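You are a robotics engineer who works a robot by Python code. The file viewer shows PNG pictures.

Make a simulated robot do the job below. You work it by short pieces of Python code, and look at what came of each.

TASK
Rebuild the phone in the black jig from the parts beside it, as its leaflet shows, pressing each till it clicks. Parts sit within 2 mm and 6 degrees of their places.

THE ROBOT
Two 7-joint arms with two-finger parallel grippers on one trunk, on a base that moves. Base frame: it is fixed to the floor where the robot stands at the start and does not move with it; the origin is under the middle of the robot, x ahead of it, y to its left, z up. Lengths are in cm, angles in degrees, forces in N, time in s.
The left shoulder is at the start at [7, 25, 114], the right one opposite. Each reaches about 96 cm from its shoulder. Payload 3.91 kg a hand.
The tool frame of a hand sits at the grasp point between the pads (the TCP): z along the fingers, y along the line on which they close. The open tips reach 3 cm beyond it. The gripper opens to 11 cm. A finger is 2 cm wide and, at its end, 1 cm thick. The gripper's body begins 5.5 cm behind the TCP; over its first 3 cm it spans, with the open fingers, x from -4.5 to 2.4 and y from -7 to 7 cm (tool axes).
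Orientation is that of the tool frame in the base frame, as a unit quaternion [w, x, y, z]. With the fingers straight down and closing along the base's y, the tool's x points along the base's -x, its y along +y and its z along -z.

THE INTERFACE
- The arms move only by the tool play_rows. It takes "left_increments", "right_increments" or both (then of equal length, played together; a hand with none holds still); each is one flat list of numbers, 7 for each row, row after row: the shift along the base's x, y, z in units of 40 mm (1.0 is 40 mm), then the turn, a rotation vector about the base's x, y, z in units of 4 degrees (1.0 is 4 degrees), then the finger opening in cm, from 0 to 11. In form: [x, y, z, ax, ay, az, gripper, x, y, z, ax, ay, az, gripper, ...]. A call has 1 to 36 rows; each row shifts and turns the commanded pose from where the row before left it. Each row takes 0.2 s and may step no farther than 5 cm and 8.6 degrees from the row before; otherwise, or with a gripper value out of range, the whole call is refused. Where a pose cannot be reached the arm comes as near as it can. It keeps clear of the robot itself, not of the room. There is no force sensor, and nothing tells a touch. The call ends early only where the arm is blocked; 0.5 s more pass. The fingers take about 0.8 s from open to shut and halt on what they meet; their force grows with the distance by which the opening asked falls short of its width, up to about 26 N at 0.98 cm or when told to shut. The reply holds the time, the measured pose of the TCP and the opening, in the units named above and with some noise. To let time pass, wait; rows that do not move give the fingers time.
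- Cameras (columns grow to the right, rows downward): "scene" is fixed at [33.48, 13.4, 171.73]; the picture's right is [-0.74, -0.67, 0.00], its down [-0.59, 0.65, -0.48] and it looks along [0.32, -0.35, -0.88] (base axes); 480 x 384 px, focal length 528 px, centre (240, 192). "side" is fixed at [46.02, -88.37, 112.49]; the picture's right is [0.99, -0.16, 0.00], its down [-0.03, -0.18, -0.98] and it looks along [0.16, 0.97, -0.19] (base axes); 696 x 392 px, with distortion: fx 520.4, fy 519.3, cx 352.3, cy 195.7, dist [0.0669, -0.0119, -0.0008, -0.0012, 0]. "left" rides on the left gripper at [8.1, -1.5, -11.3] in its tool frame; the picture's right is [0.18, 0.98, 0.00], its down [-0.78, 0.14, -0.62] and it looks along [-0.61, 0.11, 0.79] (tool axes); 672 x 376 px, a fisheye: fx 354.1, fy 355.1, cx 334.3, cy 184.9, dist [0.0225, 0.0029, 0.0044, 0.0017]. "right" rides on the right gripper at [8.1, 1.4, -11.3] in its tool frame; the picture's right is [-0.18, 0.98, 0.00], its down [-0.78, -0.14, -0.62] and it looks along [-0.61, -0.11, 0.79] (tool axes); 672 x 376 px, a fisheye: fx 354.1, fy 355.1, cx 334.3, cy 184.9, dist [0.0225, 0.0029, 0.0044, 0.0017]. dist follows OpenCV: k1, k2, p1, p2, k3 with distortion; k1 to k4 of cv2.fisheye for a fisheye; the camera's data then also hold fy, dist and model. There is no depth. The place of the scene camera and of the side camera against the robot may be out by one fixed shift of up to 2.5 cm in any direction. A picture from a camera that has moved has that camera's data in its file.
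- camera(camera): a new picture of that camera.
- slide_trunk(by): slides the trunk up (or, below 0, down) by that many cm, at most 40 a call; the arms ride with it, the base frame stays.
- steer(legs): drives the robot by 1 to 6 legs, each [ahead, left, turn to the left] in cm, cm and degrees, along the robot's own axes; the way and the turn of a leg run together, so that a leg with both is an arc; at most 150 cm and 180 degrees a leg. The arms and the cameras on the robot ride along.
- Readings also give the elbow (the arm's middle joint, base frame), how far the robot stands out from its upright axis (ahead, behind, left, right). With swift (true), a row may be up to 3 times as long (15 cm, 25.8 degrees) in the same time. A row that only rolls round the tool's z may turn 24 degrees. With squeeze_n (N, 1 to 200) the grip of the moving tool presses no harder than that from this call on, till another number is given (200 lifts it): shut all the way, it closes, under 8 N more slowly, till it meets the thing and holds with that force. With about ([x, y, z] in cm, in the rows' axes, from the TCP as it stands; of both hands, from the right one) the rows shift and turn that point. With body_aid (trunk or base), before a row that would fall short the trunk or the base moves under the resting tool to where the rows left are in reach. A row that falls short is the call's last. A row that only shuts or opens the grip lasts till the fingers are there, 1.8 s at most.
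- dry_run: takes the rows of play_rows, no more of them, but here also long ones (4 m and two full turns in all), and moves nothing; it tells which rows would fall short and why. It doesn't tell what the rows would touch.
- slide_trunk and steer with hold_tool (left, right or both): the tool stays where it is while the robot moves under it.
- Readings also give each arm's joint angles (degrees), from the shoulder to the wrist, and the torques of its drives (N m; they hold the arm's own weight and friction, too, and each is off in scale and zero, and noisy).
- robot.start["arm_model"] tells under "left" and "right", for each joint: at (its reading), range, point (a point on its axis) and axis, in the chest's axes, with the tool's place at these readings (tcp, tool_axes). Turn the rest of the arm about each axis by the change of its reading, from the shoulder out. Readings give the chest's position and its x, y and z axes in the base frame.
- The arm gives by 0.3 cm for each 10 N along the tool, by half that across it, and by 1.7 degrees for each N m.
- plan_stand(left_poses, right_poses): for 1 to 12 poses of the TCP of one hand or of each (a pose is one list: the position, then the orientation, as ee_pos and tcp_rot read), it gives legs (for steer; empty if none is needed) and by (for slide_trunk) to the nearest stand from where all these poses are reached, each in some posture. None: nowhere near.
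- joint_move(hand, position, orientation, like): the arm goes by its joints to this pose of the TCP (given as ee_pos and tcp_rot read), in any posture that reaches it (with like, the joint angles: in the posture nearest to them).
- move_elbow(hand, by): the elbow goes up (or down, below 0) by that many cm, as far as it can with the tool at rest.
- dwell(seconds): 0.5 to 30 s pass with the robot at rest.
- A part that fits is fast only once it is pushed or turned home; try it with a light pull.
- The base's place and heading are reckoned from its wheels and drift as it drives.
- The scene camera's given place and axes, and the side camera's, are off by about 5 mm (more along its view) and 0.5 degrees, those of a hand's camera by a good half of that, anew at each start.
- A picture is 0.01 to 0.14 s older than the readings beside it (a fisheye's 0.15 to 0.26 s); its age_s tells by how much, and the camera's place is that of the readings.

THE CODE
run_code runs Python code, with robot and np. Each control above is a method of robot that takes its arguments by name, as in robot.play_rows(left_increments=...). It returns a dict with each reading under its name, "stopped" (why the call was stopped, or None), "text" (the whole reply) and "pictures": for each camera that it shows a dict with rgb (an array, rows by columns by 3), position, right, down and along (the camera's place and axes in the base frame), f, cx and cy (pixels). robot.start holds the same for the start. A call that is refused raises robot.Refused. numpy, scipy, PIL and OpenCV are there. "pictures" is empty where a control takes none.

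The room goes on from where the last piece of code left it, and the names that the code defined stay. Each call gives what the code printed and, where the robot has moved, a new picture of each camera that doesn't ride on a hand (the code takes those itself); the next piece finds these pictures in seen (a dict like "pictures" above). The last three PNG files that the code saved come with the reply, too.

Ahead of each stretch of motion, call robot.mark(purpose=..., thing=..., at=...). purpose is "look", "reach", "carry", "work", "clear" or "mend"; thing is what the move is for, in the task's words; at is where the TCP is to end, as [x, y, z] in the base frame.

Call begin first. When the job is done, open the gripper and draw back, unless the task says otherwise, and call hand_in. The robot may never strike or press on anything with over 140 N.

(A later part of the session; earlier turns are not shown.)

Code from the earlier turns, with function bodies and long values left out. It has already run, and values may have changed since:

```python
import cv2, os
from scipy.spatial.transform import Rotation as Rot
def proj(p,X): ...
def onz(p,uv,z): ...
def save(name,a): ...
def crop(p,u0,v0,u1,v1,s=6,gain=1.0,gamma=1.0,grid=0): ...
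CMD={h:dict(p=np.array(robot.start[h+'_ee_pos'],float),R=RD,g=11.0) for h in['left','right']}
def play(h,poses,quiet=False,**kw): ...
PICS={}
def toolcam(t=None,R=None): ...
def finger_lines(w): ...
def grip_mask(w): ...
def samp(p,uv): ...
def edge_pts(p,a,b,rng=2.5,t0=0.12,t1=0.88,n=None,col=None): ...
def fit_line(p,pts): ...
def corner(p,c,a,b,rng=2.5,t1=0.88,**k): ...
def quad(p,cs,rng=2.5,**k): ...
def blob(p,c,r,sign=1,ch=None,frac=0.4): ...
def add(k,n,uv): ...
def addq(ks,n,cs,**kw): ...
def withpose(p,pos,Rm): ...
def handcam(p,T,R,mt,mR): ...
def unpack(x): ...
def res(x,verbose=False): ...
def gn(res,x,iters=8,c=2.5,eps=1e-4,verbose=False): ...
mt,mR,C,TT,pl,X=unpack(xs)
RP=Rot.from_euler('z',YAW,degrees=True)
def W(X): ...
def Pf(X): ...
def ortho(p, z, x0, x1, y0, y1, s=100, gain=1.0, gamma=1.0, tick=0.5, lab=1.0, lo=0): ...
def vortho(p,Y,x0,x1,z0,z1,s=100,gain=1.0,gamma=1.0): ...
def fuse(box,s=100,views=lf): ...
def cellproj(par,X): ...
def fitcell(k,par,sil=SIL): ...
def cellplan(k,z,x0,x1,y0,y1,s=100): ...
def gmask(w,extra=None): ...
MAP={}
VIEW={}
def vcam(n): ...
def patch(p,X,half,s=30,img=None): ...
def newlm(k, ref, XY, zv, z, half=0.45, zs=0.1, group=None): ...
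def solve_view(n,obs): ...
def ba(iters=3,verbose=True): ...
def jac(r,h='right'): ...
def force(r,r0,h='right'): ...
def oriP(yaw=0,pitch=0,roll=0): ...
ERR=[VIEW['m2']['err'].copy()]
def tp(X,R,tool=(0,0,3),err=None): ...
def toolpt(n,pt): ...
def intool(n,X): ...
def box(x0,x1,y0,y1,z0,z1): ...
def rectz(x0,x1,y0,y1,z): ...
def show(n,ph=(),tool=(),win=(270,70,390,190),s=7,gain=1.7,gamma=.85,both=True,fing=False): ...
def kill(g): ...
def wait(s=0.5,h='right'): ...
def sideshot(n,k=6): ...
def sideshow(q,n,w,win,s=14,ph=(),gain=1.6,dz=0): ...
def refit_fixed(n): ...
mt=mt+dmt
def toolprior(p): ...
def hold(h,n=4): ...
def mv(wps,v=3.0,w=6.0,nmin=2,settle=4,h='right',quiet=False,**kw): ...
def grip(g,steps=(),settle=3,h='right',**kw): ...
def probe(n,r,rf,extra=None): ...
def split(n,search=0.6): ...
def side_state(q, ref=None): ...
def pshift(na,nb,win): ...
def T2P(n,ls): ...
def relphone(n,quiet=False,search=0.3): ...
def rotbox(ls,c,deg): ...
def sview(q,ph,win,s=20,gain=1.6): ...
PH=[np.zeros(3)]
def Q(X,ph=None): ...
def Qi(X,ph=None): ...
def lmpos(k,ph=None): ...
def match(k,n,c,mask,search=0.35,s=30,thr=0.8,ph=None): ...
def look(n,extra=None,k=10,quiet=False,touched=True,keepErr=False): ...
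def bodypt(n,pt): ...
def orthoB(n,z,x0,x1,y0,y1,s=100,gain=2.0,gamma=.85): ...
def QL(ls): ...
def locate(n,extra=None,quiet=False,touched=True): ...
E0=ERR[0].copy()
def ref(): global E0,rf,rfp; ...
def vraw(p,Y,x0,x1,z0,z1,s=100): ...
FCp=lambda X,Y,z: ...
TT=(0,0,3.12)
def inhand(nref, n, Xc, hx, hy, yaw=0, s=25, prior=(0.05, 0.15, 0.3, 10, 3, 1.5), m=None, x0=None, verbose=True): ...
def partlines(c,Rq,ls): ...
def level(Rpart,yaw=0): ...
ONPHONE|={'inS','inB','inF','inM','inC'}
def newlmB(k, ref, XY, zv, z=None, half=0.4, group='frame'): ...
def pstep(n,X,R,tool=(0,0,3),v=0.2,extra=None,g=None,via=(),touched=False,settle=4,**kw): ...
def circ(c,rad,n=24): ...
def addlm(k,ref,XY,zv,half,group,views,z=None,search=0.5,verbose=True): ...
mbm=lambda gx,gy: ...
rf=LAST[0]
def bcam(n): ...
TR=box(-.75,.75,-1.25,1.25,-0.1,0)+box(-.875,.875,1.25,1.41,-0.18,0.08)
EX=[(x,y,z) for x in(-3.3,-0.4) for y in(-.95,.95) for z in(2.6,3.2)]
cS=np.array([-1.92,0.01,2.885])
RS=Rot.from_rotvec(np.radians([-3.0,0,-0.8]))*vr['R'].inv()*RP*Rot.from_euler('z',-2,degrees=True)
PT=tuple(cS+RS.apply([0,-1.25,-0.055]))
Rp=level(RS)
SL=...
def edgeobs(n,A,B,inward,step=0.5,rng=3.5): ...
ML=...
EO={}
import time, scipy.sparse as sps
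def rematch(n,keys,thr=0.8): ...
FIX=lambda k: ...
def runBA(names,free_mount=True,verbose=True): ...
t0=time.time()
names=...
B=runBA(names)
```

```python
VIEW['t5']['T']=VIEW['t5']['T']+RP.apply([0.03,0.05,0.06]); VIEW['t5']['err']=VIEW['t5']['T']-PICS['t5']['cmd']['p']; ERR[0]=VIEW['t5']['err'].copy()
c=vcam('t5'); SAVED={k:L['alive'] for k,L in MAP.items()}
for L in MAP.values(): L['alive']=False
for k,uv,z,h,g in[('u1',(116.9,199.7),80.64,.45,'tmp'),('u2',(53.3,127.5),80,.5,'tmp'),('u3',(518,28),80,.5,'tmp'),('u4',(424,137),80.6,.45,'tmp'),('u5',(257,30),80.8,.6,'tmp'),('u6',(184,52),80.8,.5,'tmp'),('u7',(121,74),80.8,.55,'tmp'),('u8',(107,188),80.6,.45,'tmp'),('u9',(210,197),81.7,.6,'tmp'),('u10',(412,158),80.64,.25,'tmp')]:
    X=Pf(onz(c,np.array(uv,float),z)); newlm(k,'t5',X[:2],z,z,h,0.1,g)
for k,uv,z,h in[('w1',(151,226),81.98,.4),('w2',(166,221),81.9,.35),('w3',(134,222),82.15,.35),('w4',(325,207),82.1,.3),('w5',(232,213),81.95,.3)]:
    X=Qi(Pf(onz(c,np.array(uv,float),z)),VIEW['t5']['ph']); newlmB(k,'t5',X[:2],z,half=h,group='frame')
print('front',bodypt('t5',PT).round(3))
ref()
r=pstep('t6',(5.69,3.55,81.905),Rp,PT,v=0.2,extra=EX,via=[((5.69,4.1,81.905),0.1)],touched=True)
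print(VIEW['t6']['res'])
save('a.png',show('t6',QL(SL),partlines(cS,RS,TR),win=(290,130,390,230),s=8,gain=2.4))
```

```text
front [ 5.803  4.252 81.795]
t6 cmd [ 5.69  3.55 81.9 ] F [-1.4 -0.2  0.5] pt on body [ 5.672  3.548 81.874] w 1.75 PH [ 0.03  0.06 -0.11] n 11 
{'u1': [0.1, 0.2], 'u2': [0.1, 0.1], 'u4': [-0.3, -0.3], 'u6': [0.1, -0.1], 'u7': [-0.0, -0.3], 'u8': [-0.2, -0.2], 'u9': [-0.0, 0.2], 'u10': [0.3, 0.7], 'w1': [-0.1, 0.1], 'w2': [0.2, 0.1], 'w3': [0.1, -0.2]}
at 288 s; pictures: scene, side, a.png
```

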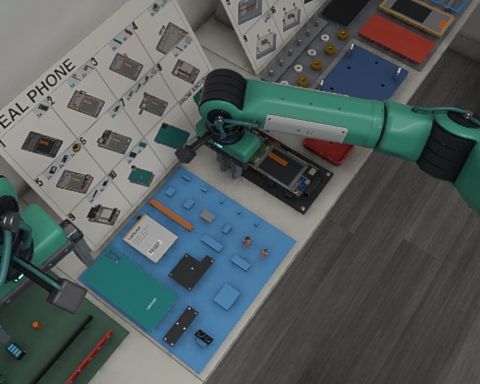

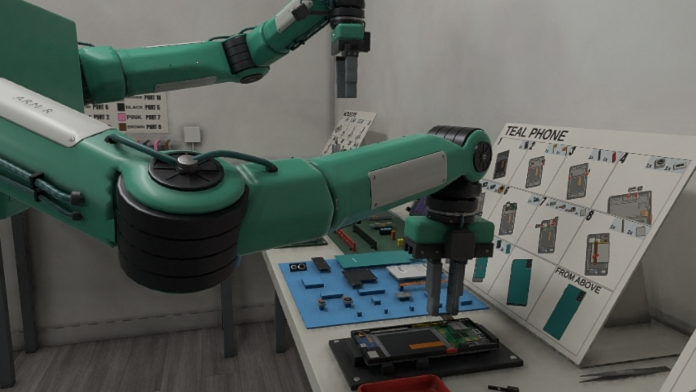

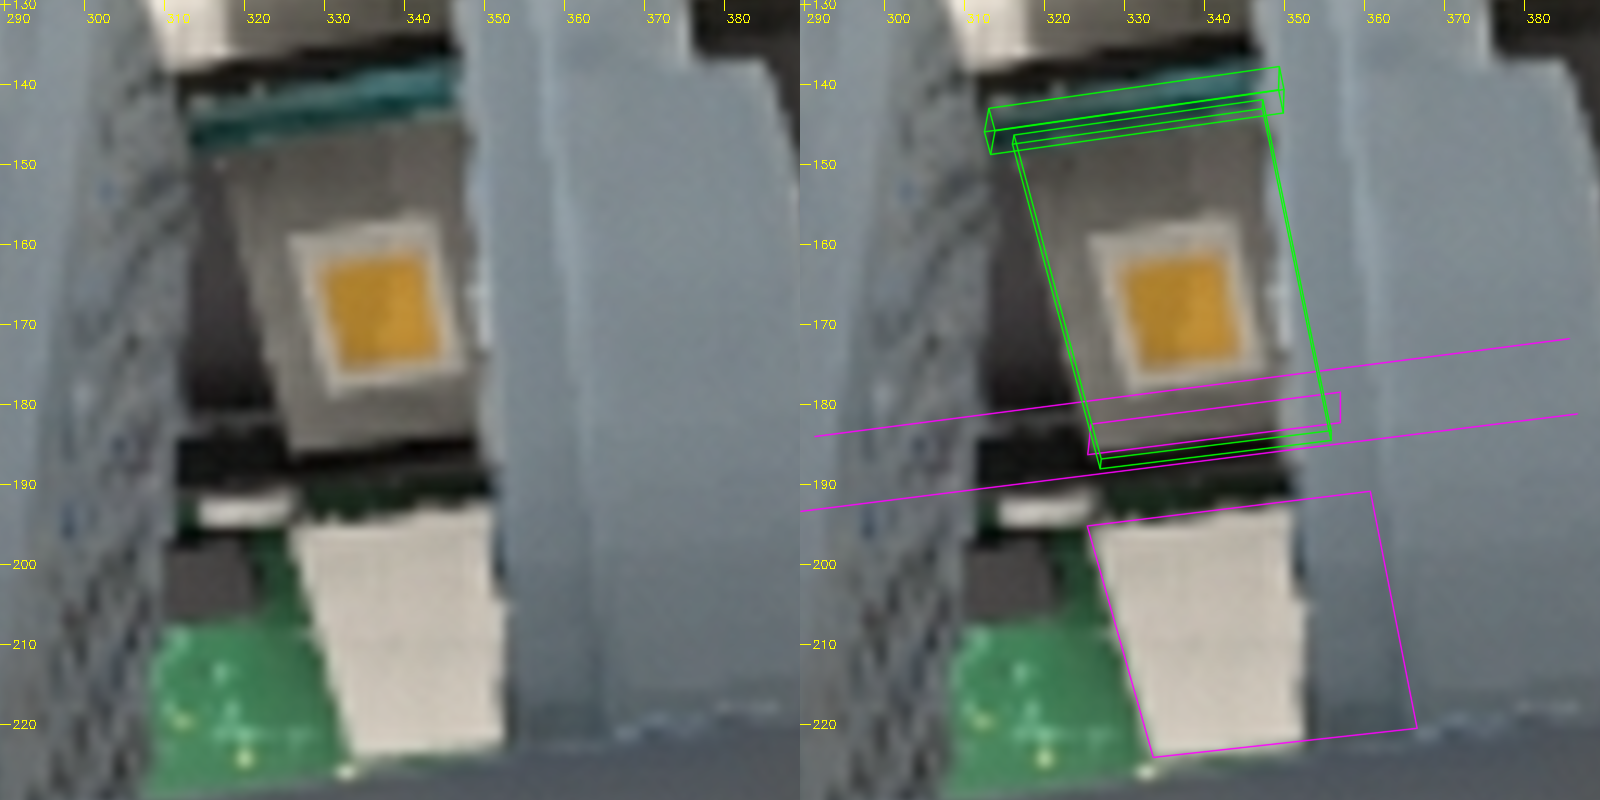

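```python
r=pstep('t7',(5.70,2.9,81.93),Rp,PT,v=0.15,extra=EX,via=[((5.70,3.48,81.93),0.07)],touched=True)
print(VIEW['t7']['res'])
save('a.png',show('t7',QL(SL),partlines(cS,RS,TR),win=(290,130,390,230),s=8,gain=2.4))
```

```text
t7 cmd [ 5.7   2.9  81.93] F [ 1.1  1.4 -0.1] pt on body [ 5.677  2.976 81.922] w 1.75 PH [-0.    0.04 -0.26] n 12 
{'u1': [0.1, 0.2], 'u2': [-0.0, 0.2], 'u4': [-0.3, -0.5], 'u6': [0.1, -0.3], 'u7': [-0.1, -0.4], 'u8': [-0.2, -0.2], 'u9': [0.2, 0.4], 'u10': [-0.0, 1.0], 'w1': [0.2, 0.2], 'w2': [0.0, 0.2], 'w3': [0.0, -0.2], 'w5': [0.1, -0.6]}
at 290 s; pictures: scene, side, a.png
```

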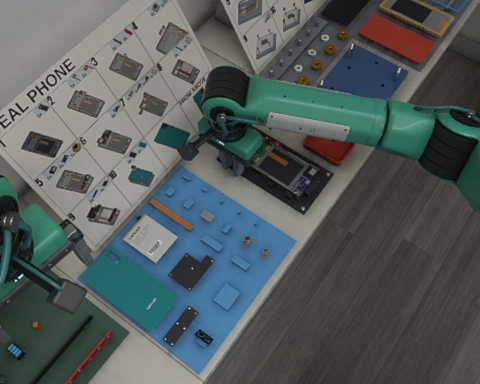

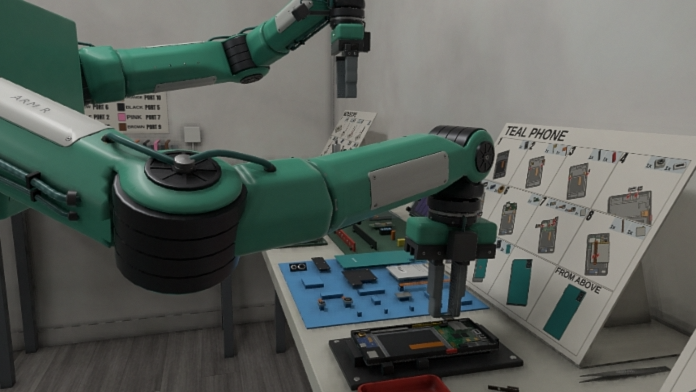

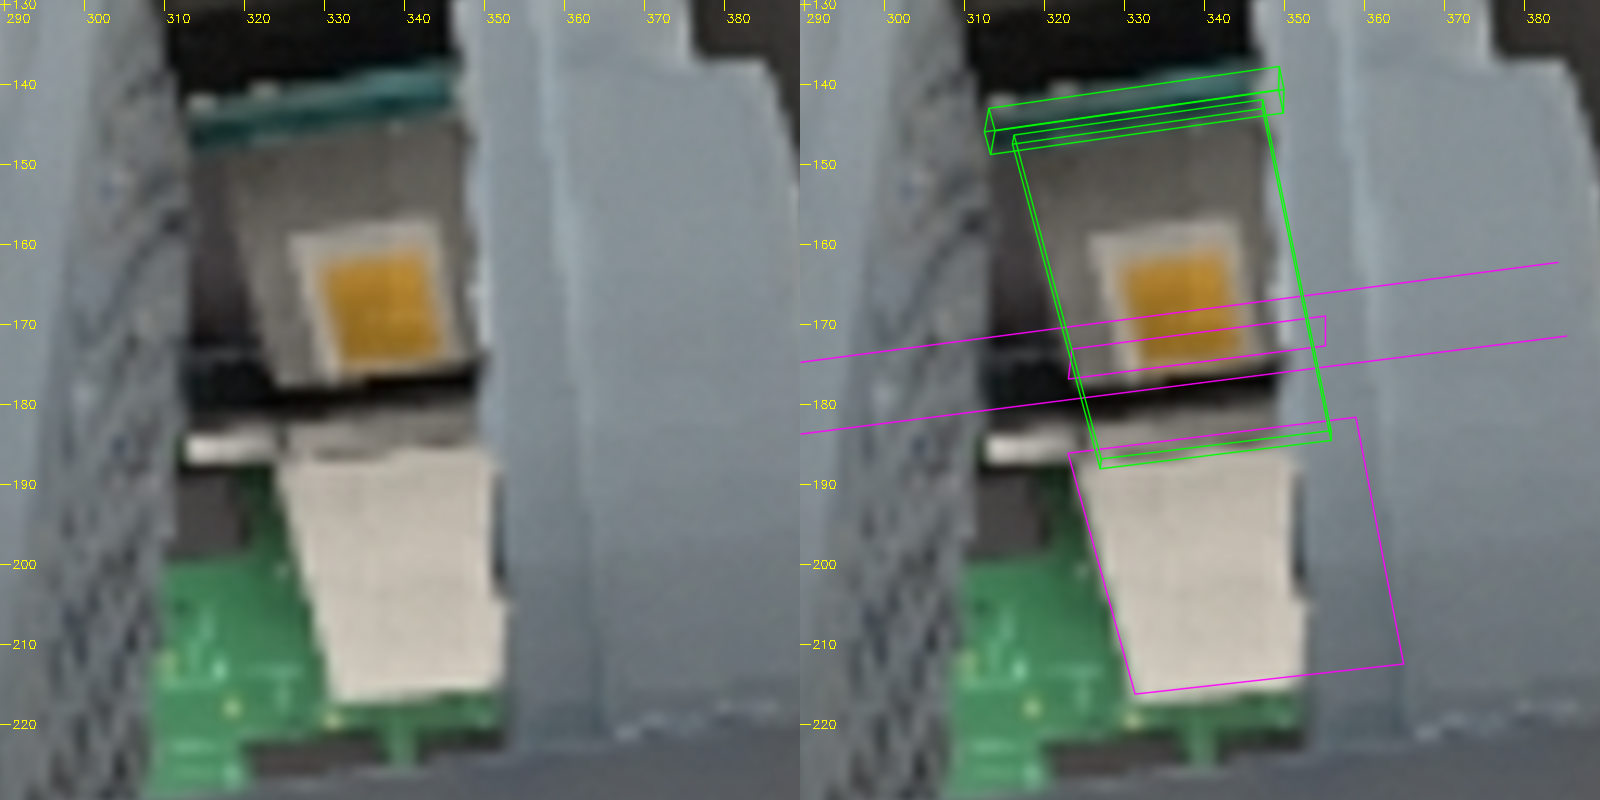

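```python
def orthoJ(n,z,x0,x1,y0,y1,s=100,gain=2.0,gamma=.85): return ortho(vcam(n),z,x0,x1,y0,y1,s,gain,gamma,tick=0.1,lab=0.5)
save('a.png',np.hstack([orthoJ(n,82.06,3.6,6.6,1.5,4.6,200,2.4) for n in('t5','t6','t7')]))
def shiftJ(n0,n1,z,x0,x1,y0,y1,m=0.3,s=50):
    A=ortho(vcam(n0),z,x0,x1,y0,y1,s,tick=0).astype(np.float32); Bm=ortho(vcam(n1),z,x0-m,x1+m,y0-m,y1+m,s,tick=0).astype(np.float32)
    Cc=cv2.matchTemplate(Bm,A,cv2.TM_CCOEFF_NORMED); Cu=cv2.resize(Cc,None,fx=8,fy=8,interpolation=cv2.INTER_CUBIC); j,i=np.unravel_index(Cu.argmax(),Cu.shape)
    j=(j+.5)/8-.5;i=(i+.5)/8-.5; return np.round([-(j/s-m),-(i/s-m),Cc.max()],3)
print([shiftJ('t5',n,82.1,4.3,4.75,2.4,3.6) for n in('t6','t7')],[shiftJ('t5',n,82.06,4.3,5.3,2.2,3.1) for n in('t6','t7')],[shiftJ('t5',n,81.98,-7.4,-6.2,2.5,3.7) for n in('t6','t7')])
```

```text
[array([ 0.004, -0.009,  0.984]), array([-0.009, -0.114,  0.985])] [array([-0.006,  0.001,  0.996]), array([-0.009, -0.131,  0.994])] [array([-0.001,  0.014,  0.943]), array([-0.031,  0.024,  0.918])]
at 290 s; pictures: a.png
```

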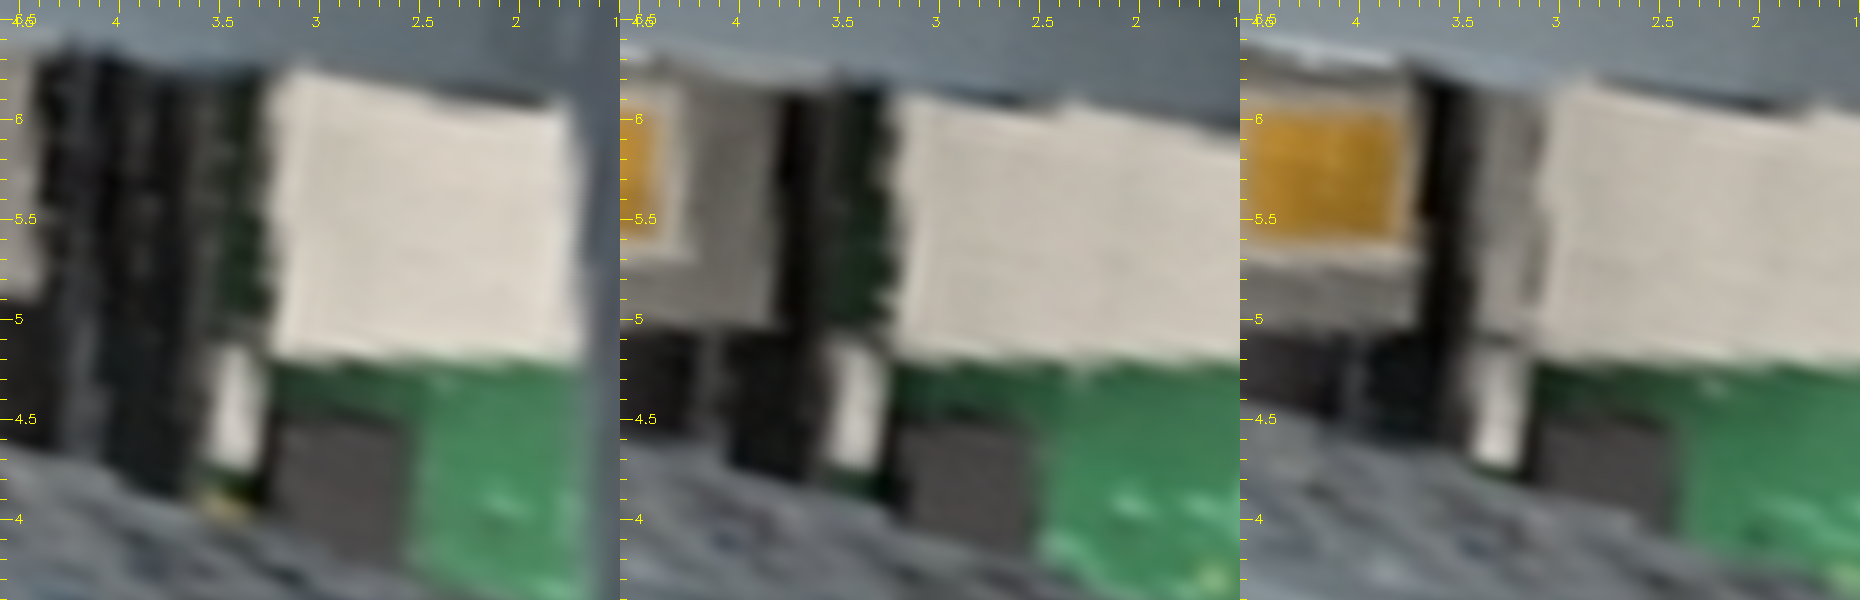

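```python
PH[0]=np.array([0.02,-0.0,-0.85])
p0=CMD['right']['p']+RP.apply([0,-0.2,0])
r=mv([(p0,Rp)],v=0.1,quiet=True)
look('t8',k=6,quiet=True,extra=EX,keepErr=True,touched=False)
print('F',RP.inv().apply(force(r,rf)).round(1),'front jig',toolpt('t8',PT).round(3),'before',toolpt('t7',PT).round(3),shiftJ('t5','t8',82.06,4.3,5.3,2.2,2.9),shiftJ('t5','t8',81.98,-7.4,-6.2,2.5,3.7))
save('a.png',np.hstack([crop(PICS[n],300,130,370,220,10,2.4,.85,grid=10) for n in('t7','t8')]))
```

```text
F [ 1.9  1.1 -0.5] front jig [ 5.684  2.784 81.947] before [ 5.69   2.99  81.922] [-0.006  0.066  0.991] [0.009 0.044 0.93 ]
at 292 s; pictures: scene, side, a.png
```

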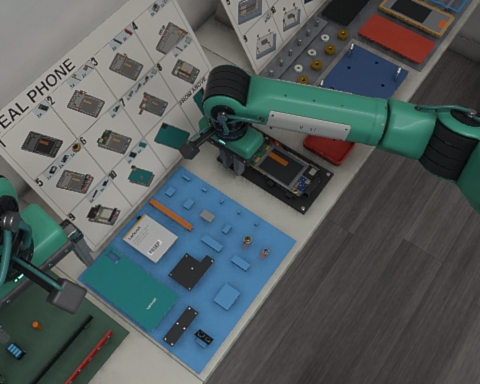

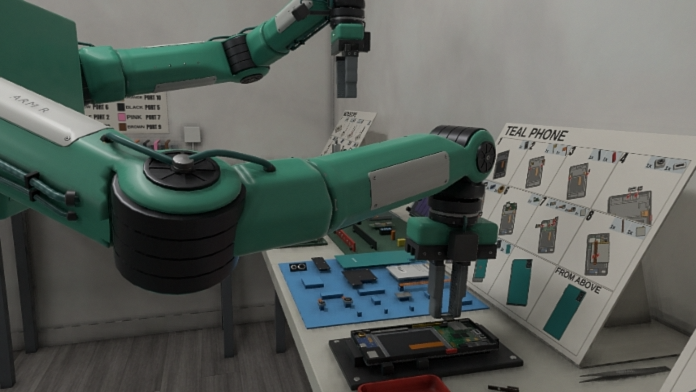

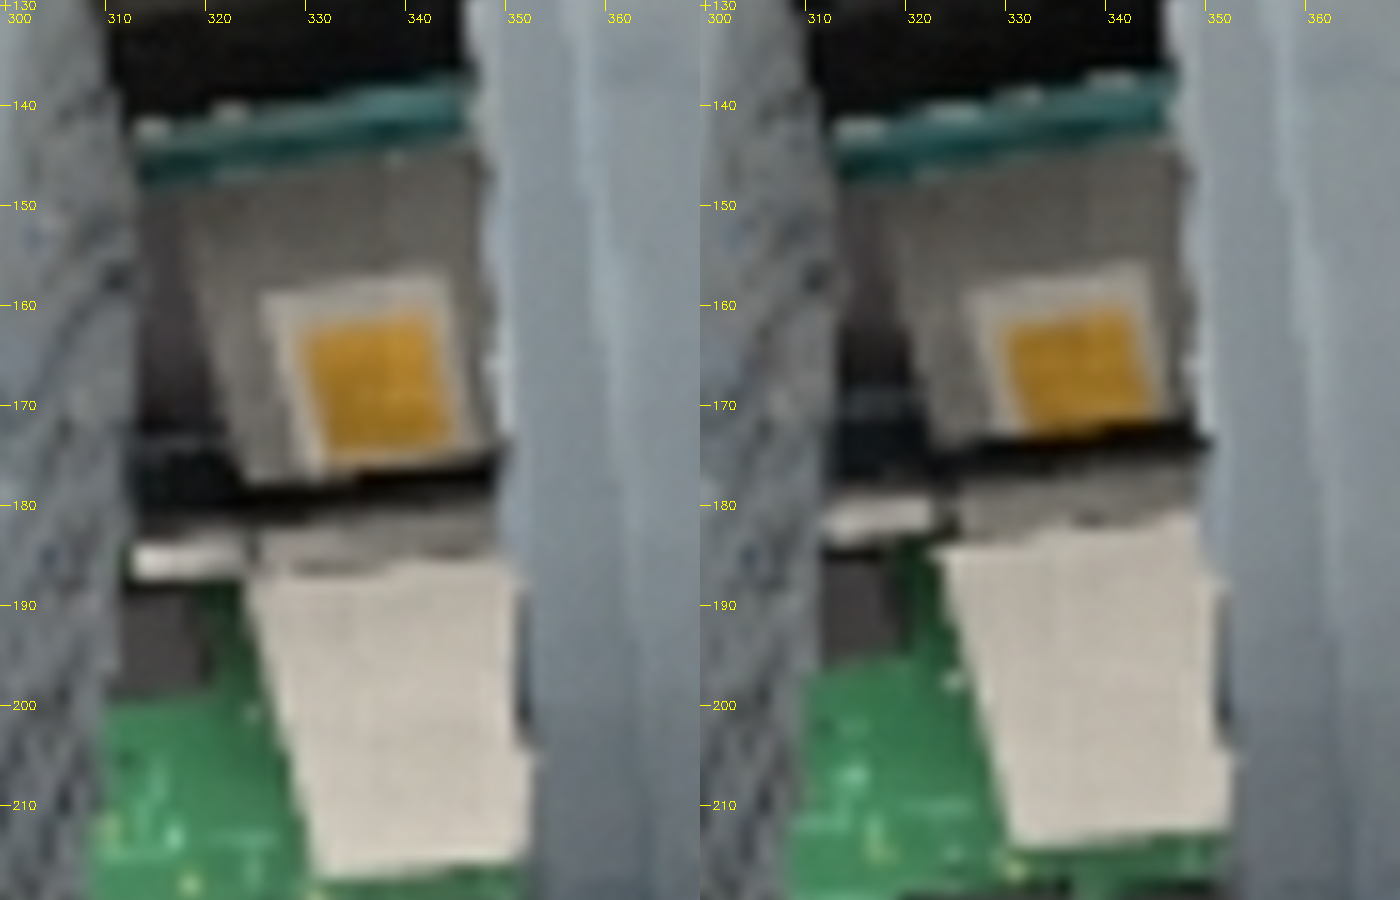

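```python
PH[0]=np.array([0.03,0.08,-0.1])
p0=CMD['right']['p']+RP.apply([0,-1.02,-0.02])
r=mv([(p0,Rp)],v=0.2,quiet=True)
look('t9',k=6,quiet=True,extra=EX,keepErr=True,touched=False)
print('F',RP.inv().apply(force(r,rf)).round(1),'front jig',toolpt('t9',PT).round(3),shiftJ('t5','t9',82.06,4.3,5.3,2.2,2.9),shiftJ('t5','t9',81.98,-7.4,-6.2,2.5,3.7))
save('a.png',np.hstack([crop(PICS[n],300,120,370,210,10,2.4,.85,grid=10) for n in('t8','t9')]))
q=sideshot('side_t9'); print(side_state(q))
```

```text
F [ 0.7  4.1 -0.6] front jig [ 5.678  1.829 81.935] [-0.014 -0.191  0.991] [-0.011  0.044  0.897]
{'Lnear': 0.023, 'Lmid': -0.006, 'Lfar': 0.092, 'Rnear': 0.112, 'Rfar': -0.102, 'matedge': -0.0}
at 295 s; pictures: scene, side, a.png
```

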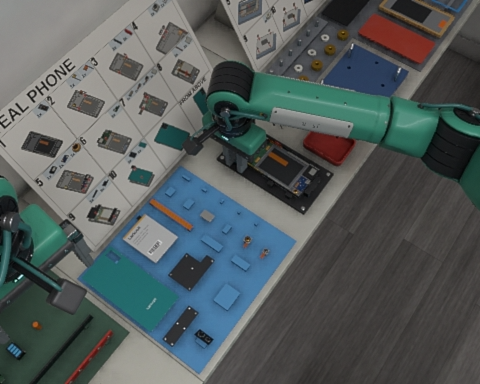

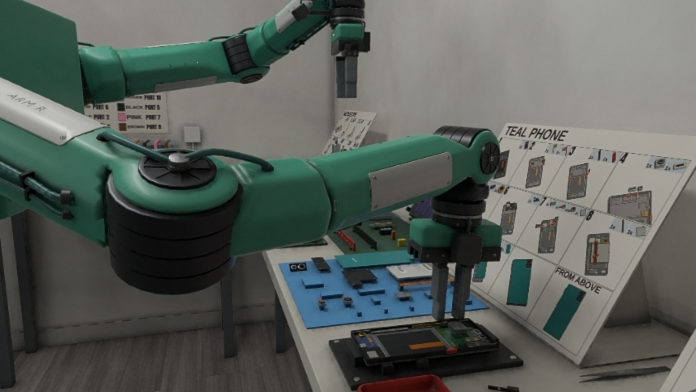

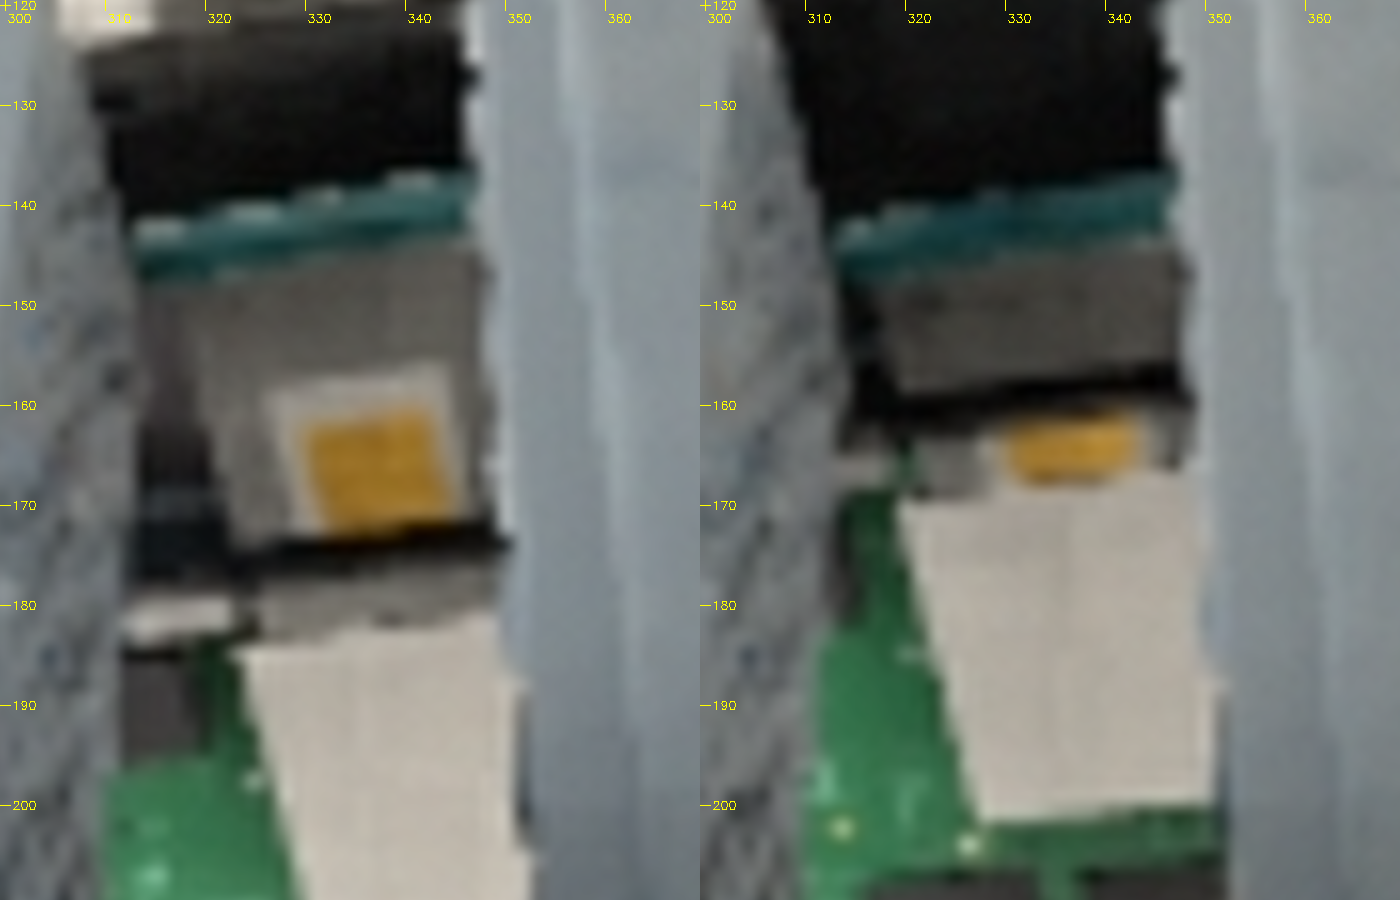

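```python
p0=CMD['right']['p'].copy(); Rq=oriP(-90.6,0); FP=(-1.0,0,2.6)
tipnow=toolpt('t9',(-1.0,0,3.12)); print(tipnow)
robot.mark(purpose='work',thing='SIM tray',at=list(tp((5.7,3.8,81.9),Rq,FP)))
r=play('right',[(p0,Rp,2.4)]*3,quiet=True)
r=mv([(tp((5.7,5.15,81.9),Rq,FP),Rq,2.4,0.5),(None,None,0.0)],settle=3,squeeze_n=20)
look('t10',k=6,touched=True)
print(toolpt('t10',FP).round(3),shiftJ('t5','t10',82.06,4.2,4.7,2.2,3.5),shiftJ('t5','t10',81.98,-7.4,-6.2,2.5,3.7))
save('a.png',crop(PICS['t10'],260,110,420,230,8,2.4,.85,grid=10))
q=sideshot('side_t10'); print(side_state(q))
```

```text
[ 5.68108225  3.99852692 81.7550933 ]
right t 298.2 pos [ 70.41 -25.22  84.6 ] err [-0.24  0.03  0.46] rot err [-0.08  0.08 -0.01] w 0.0 stopped None
t10 fixed 8 phone 4 rms 0.37 bad [] sd [0.015 0.015 0.023] err [-0.092  0.108  0.375] rot [-0.12  0.14 -0.04] PH [ 0.02  0.06 -0.23]
[ 5.665  5.114 81.913] [ 0.049 -0.049  0.304] [-0.009  0.029  0.905]
{'Lnear': 0.014, 'Lmid': -0.011, 'Lfar': -0.058, 'Rnear': 0.111, 'Rfar': -0.087, 'matedge': -0.0}
at 298 s; pictures: scene, side, a.png
```

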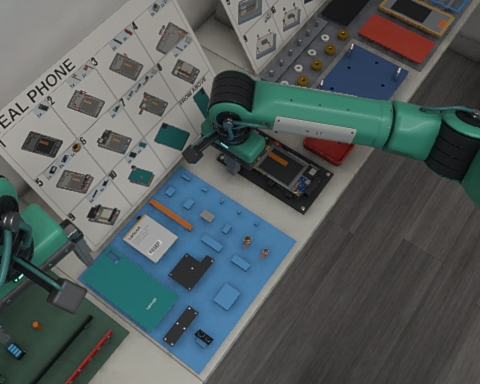

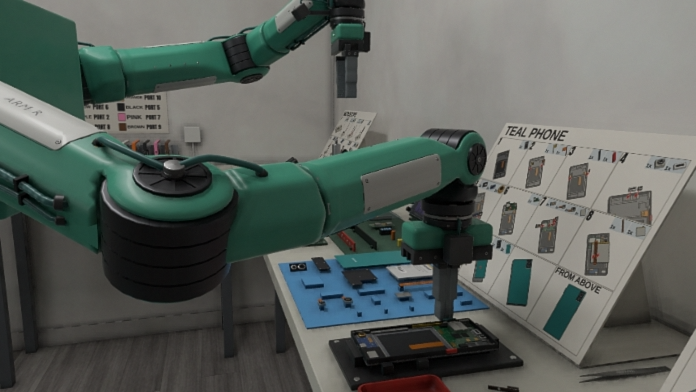

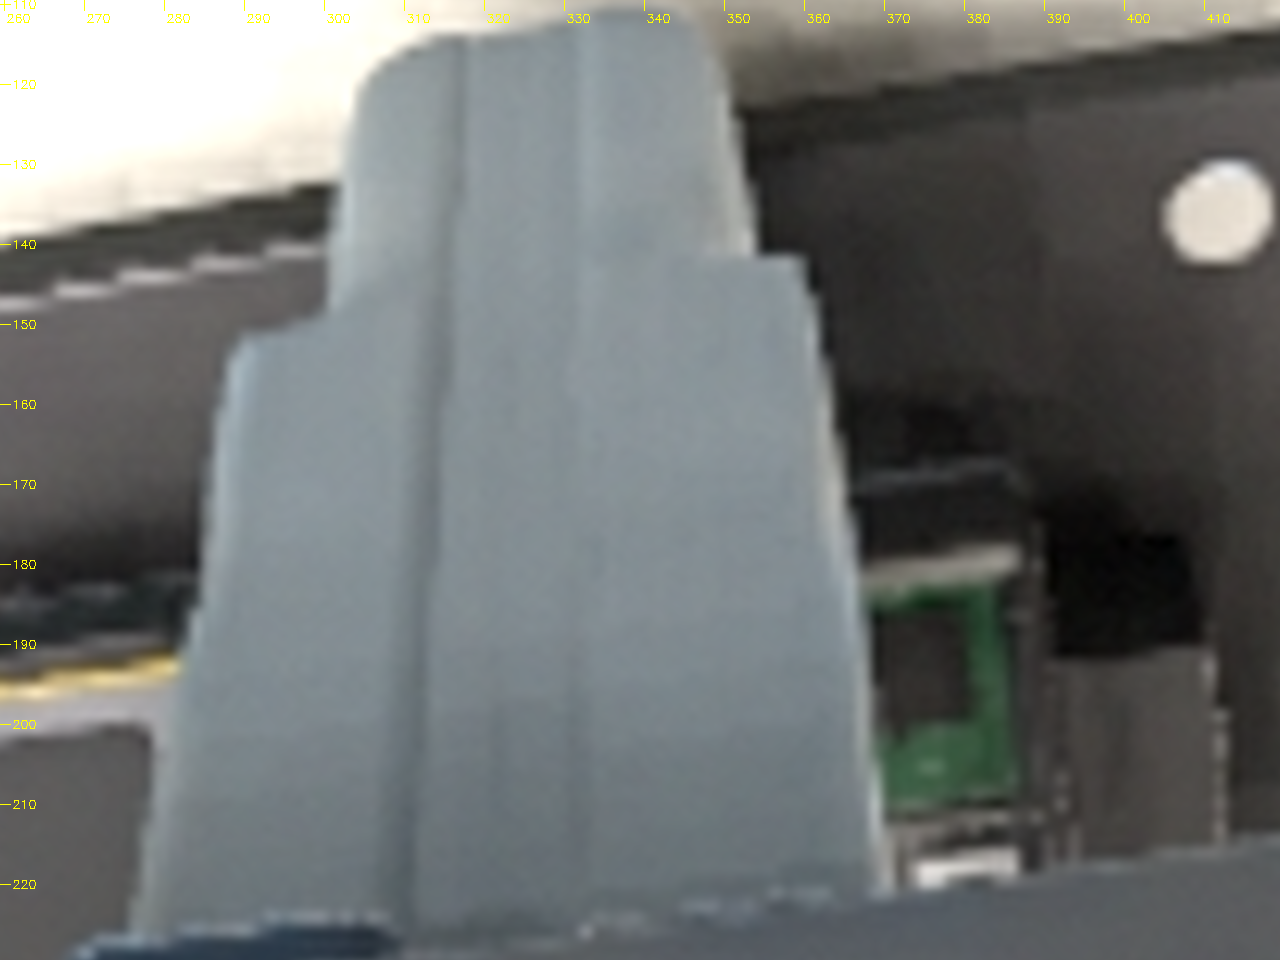

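```python
def wallY(n):
    a=ortho(vcam(n),82.18,7.2,7.8,2.8,4.2,100,tick=0).astype(float).mean((0,2)); ys=4.2-(np.arange(140)+.5)/100
    w=np.maximum(a-0.6*a.max(),0); return (w*ys).sum()/w.sum()+0.3
print('wall',wallY('t10').round(3))
ref()
def push(n,Y,v=0.2):
    r=mv([(tp((5.7,Y,81.9),Rq,FP,err=E0),Rq)],v=v,quiet=True,settle=3)
    look(n,k=6,quiet=True,keepErr=True,touched=True)
    print(n,'F',RP.inv().apply(force(r,rf)).round(1),'face',toolpt(n,FP).round(3),'wall',wallY(n).round(3),'gap',(toolpt(n,FP)[1]-wallY(n)).round(3))
    q=sideshot('side_'+n); print(side_state(q))
push('t11',3.8)
save('a.png',np.hstack([orthoJ(n,82.18,6,9,1,5,180,2.4) for n in('t10','t11')]))
```

```text
wall 3.674
t11 F [ 0.6  3.2 -0. ] face [ 5.676  3.979 81.981] wall 3.663 gap 0.316
{'Lnear': 0.015, 'Lmid': -0.011, 'Lfar': -0.087, 'Rnear': 0.113, 'Rfar': -0.094, 'matedge': -0.0}
at 301 s; pictures: scene, side, a.png
```

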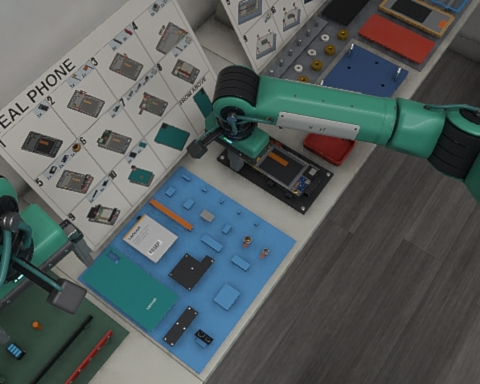

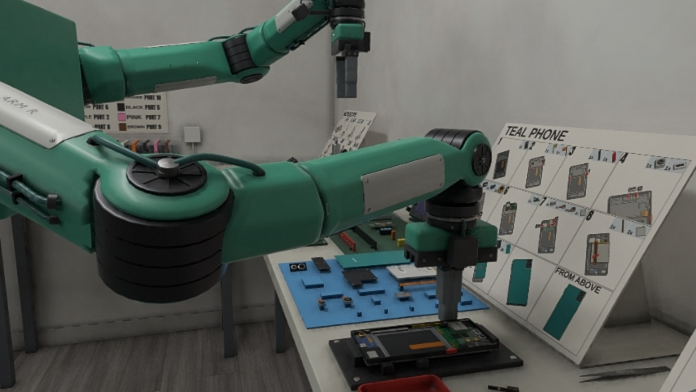

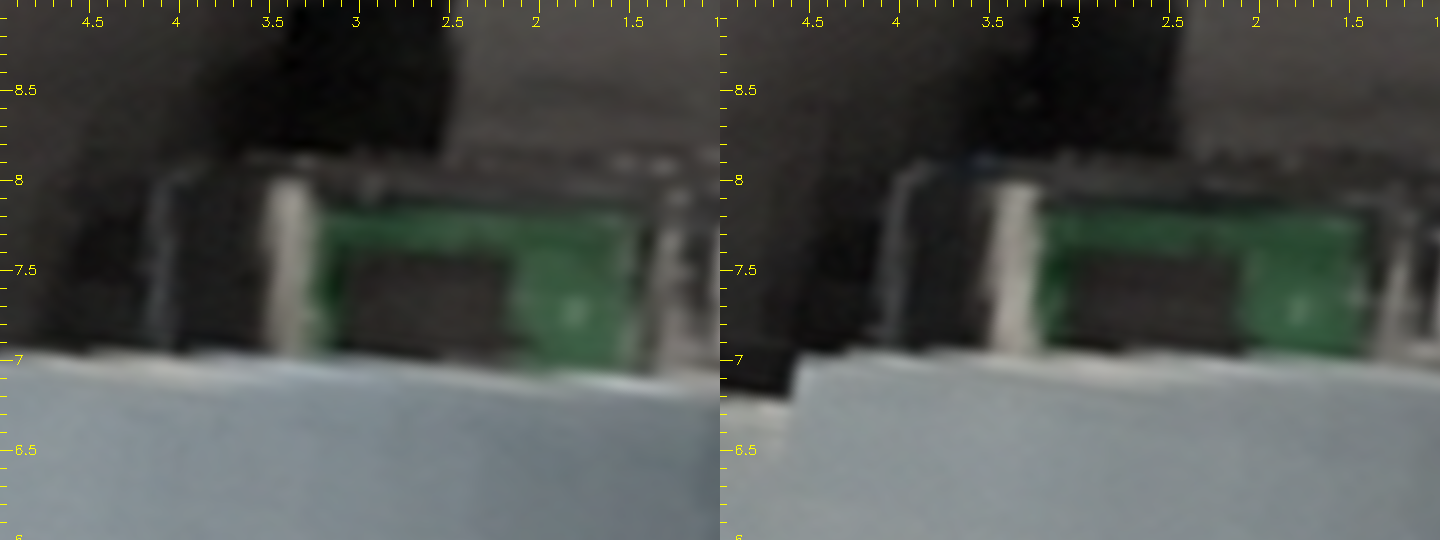

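```python
push('t12',3.4,v=0.15)
```

```text
t12 F [-1.1  9.   0.7] face [ 5.698  3.877 81.991] wall 3.657 gap 0.22
{'Lnear': 0.02, 'Lmid': -0.011, 'Lfar': -0.095, 'Rnear': 0.115, 'Rfar': -0.109, 'matedge': -0.0}
at 302 s; pictures: scene, side
```

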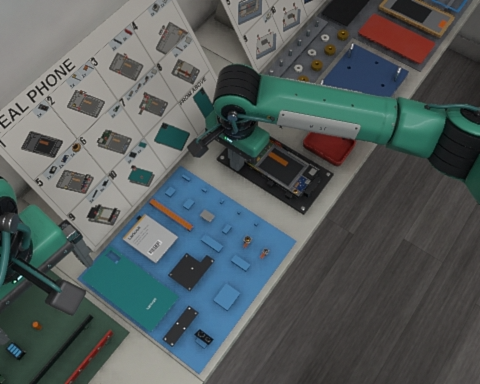

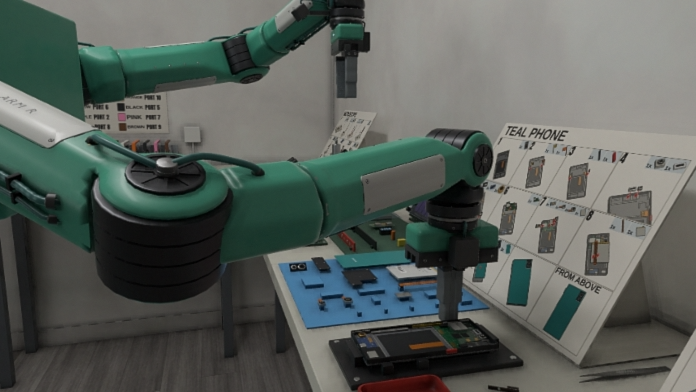

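```python
push('t13',3.25,v=0.15)
R=oriP(-90,0)
robot.mark(purpose='clear',thing='SIM tray',at=list(tp((4.6,7.5,83.0),R)))
r=mv([(tp((5.7,4.7,82.0),Rq,FP,err=E0),Rq,0,0.6),(tp((5.2,7.0,83.0),R),R,3.2,1.5)],squeeze_n=6)
look('t14'); q=sideshot('side_t14'); print(side_state(q))
save('a.png',orthoJ('t14',82.0,3.8,8.3,1,5,220,2.6))
```

```text
t13 F [ 2.2 11.1 -0.3] face [ 5.691  3.856 82.013] wall 3.623 gap 0.233
{'Lnear': 0.023, 'Lmid': -0.007, 'Lfar': -0.083, 'Rnear': 0.111, 'Rfar': -0.107, 'matedge': -0.0}
right t 306.0 pos [ 69.99 -24.36  86.2 ] err [-0.09  0.07  0.58] rot err [ 0.07  0.25 -0.12] w 3.19 stopped None
t14 fixed 7 phone 4 rms 0.28 bad [] sd [0.015 0.014 0.019] err [-0.056  0.144  0.421] rot [ 0.07  0.23 -0.15] PH [ 0.03  0.01 -0.82]
{'Lnear': 0.015, 'Lmid': -0.011, 'Lfar': -0.086, 'Rnear': 0.113, 'Rfar': -0.09, 'matedge': 0.0}
at 306 s; pictures: scene, side, a.png
```

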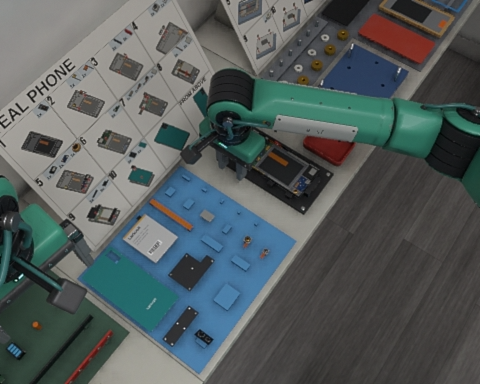

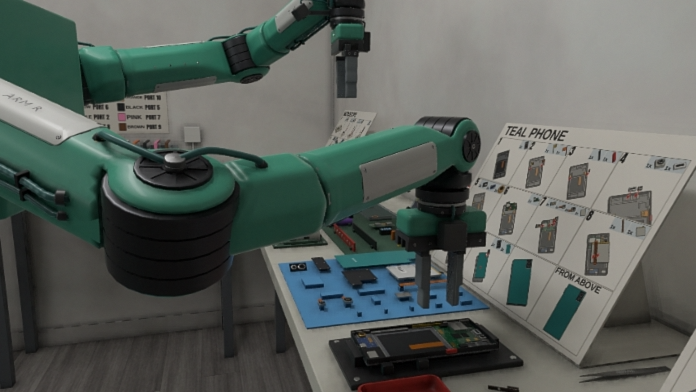

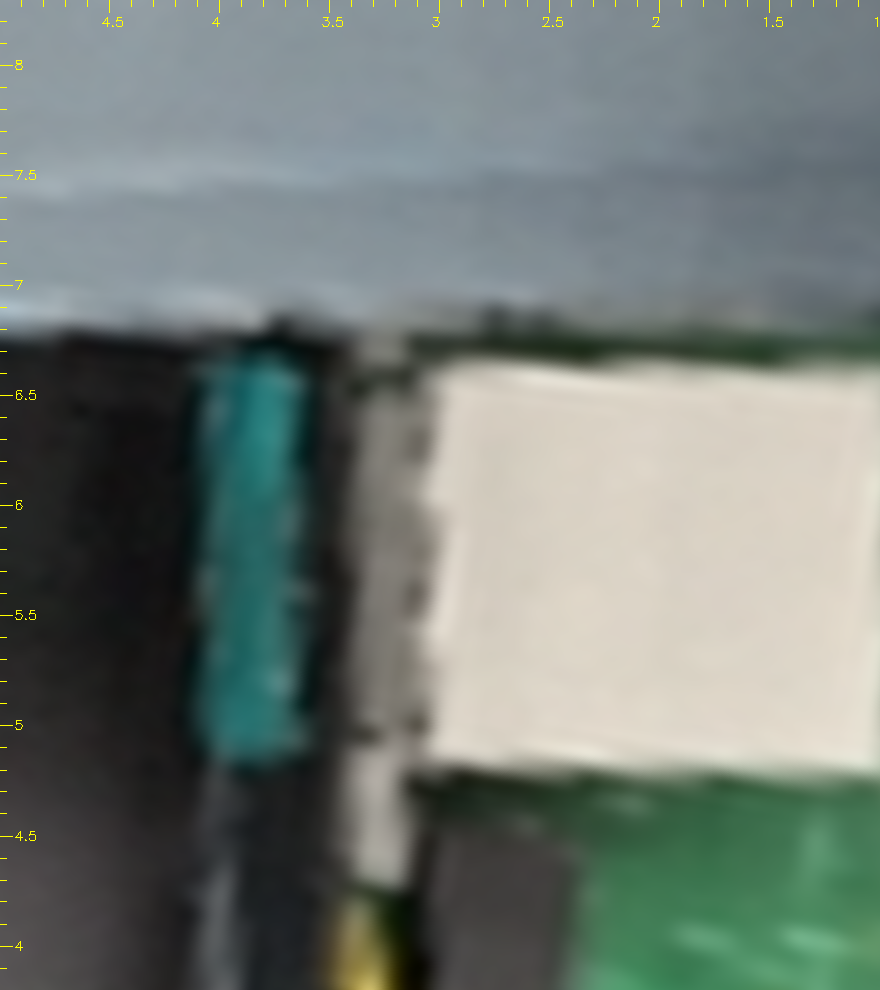

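```python
for k,a in SAVED.items(): MAP[k]['alive']=a
for k in('u3','u5','u6','u7','u9','w4','w5','stB','stS','cL2','usb'): MAP[k]['alive']=False
for k,xy,z,h in[('g1',(3.15,1.6),81.82,0.5),('g2',(3.15,-1.9),81.82,0.5),('g3',(5.42,-1.32),81.82,0.4),('g4',(6.53,-1.32),81.82,0.35),('g5',(5.1,0),81.85,0.6)]: newlmB(k,'n9',xy,81.8,z,h,'inM')
newlmB('g6','n9',(4.95,0.93),81.8,82.06,0.35,'inM'); newlmB('g7','n9',(7.55,0.2),81.8,81.97,0.45,'inF'); newlmB('g8','n9',(6.8,0.93),81.8,82.06,0.3,'inM')
for k,xy,z,h in[('h1',(-6.17,1.67),81.79,0.5),('h2',(-7.45,-0.1),82.08,0.5)]: newlmB(k,'v1',xy,81.87,z,h,'inB')
robot.mark(purpose='reach',thing='small rear camera',at=list(tp((-8.56,16.8,81.0),R,TT)))
r=mv([(tp((-7.0,15.7,83.2),R),R,2.0),(tp((-8.56,16.7,82.3),R),R,2.0,1.5)],v=3.5)
look('c1',touched=False)
save('a.png',np.hstack([ortho(vcam(n),81.1,-9.8,-7.3,15.2,18.6,180,1.5,.9) for n in('c1','e7','v8')]))
save('b.png',np.hstack([vortho(PICS['side_t14'],16.3,-10,-3.5,79.6,82,200,1.8,.9)]))
save('c.png',crop(PICS['c1'],0,0,672,376,2,1.3,.9,grid=50))
```

```text
right t 308.7 pos [ 55.16 -16.2   85.36] err [-0.16  0.11  0.48] rot err [-0.08 -0.09 -0.12] w 2.0 stopped None
c1 fixed 4 phone 0 rms 0.59 bad ['u4'] sd [0.027 0.024 0.043] err [-0.083  0.136  0.313] rot [-0.13 -0.15 -0.08] PH [ 0.03  0.01 -0.82]
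at 309 s; pictures: scene, side, a.png, b.png, c.png
```

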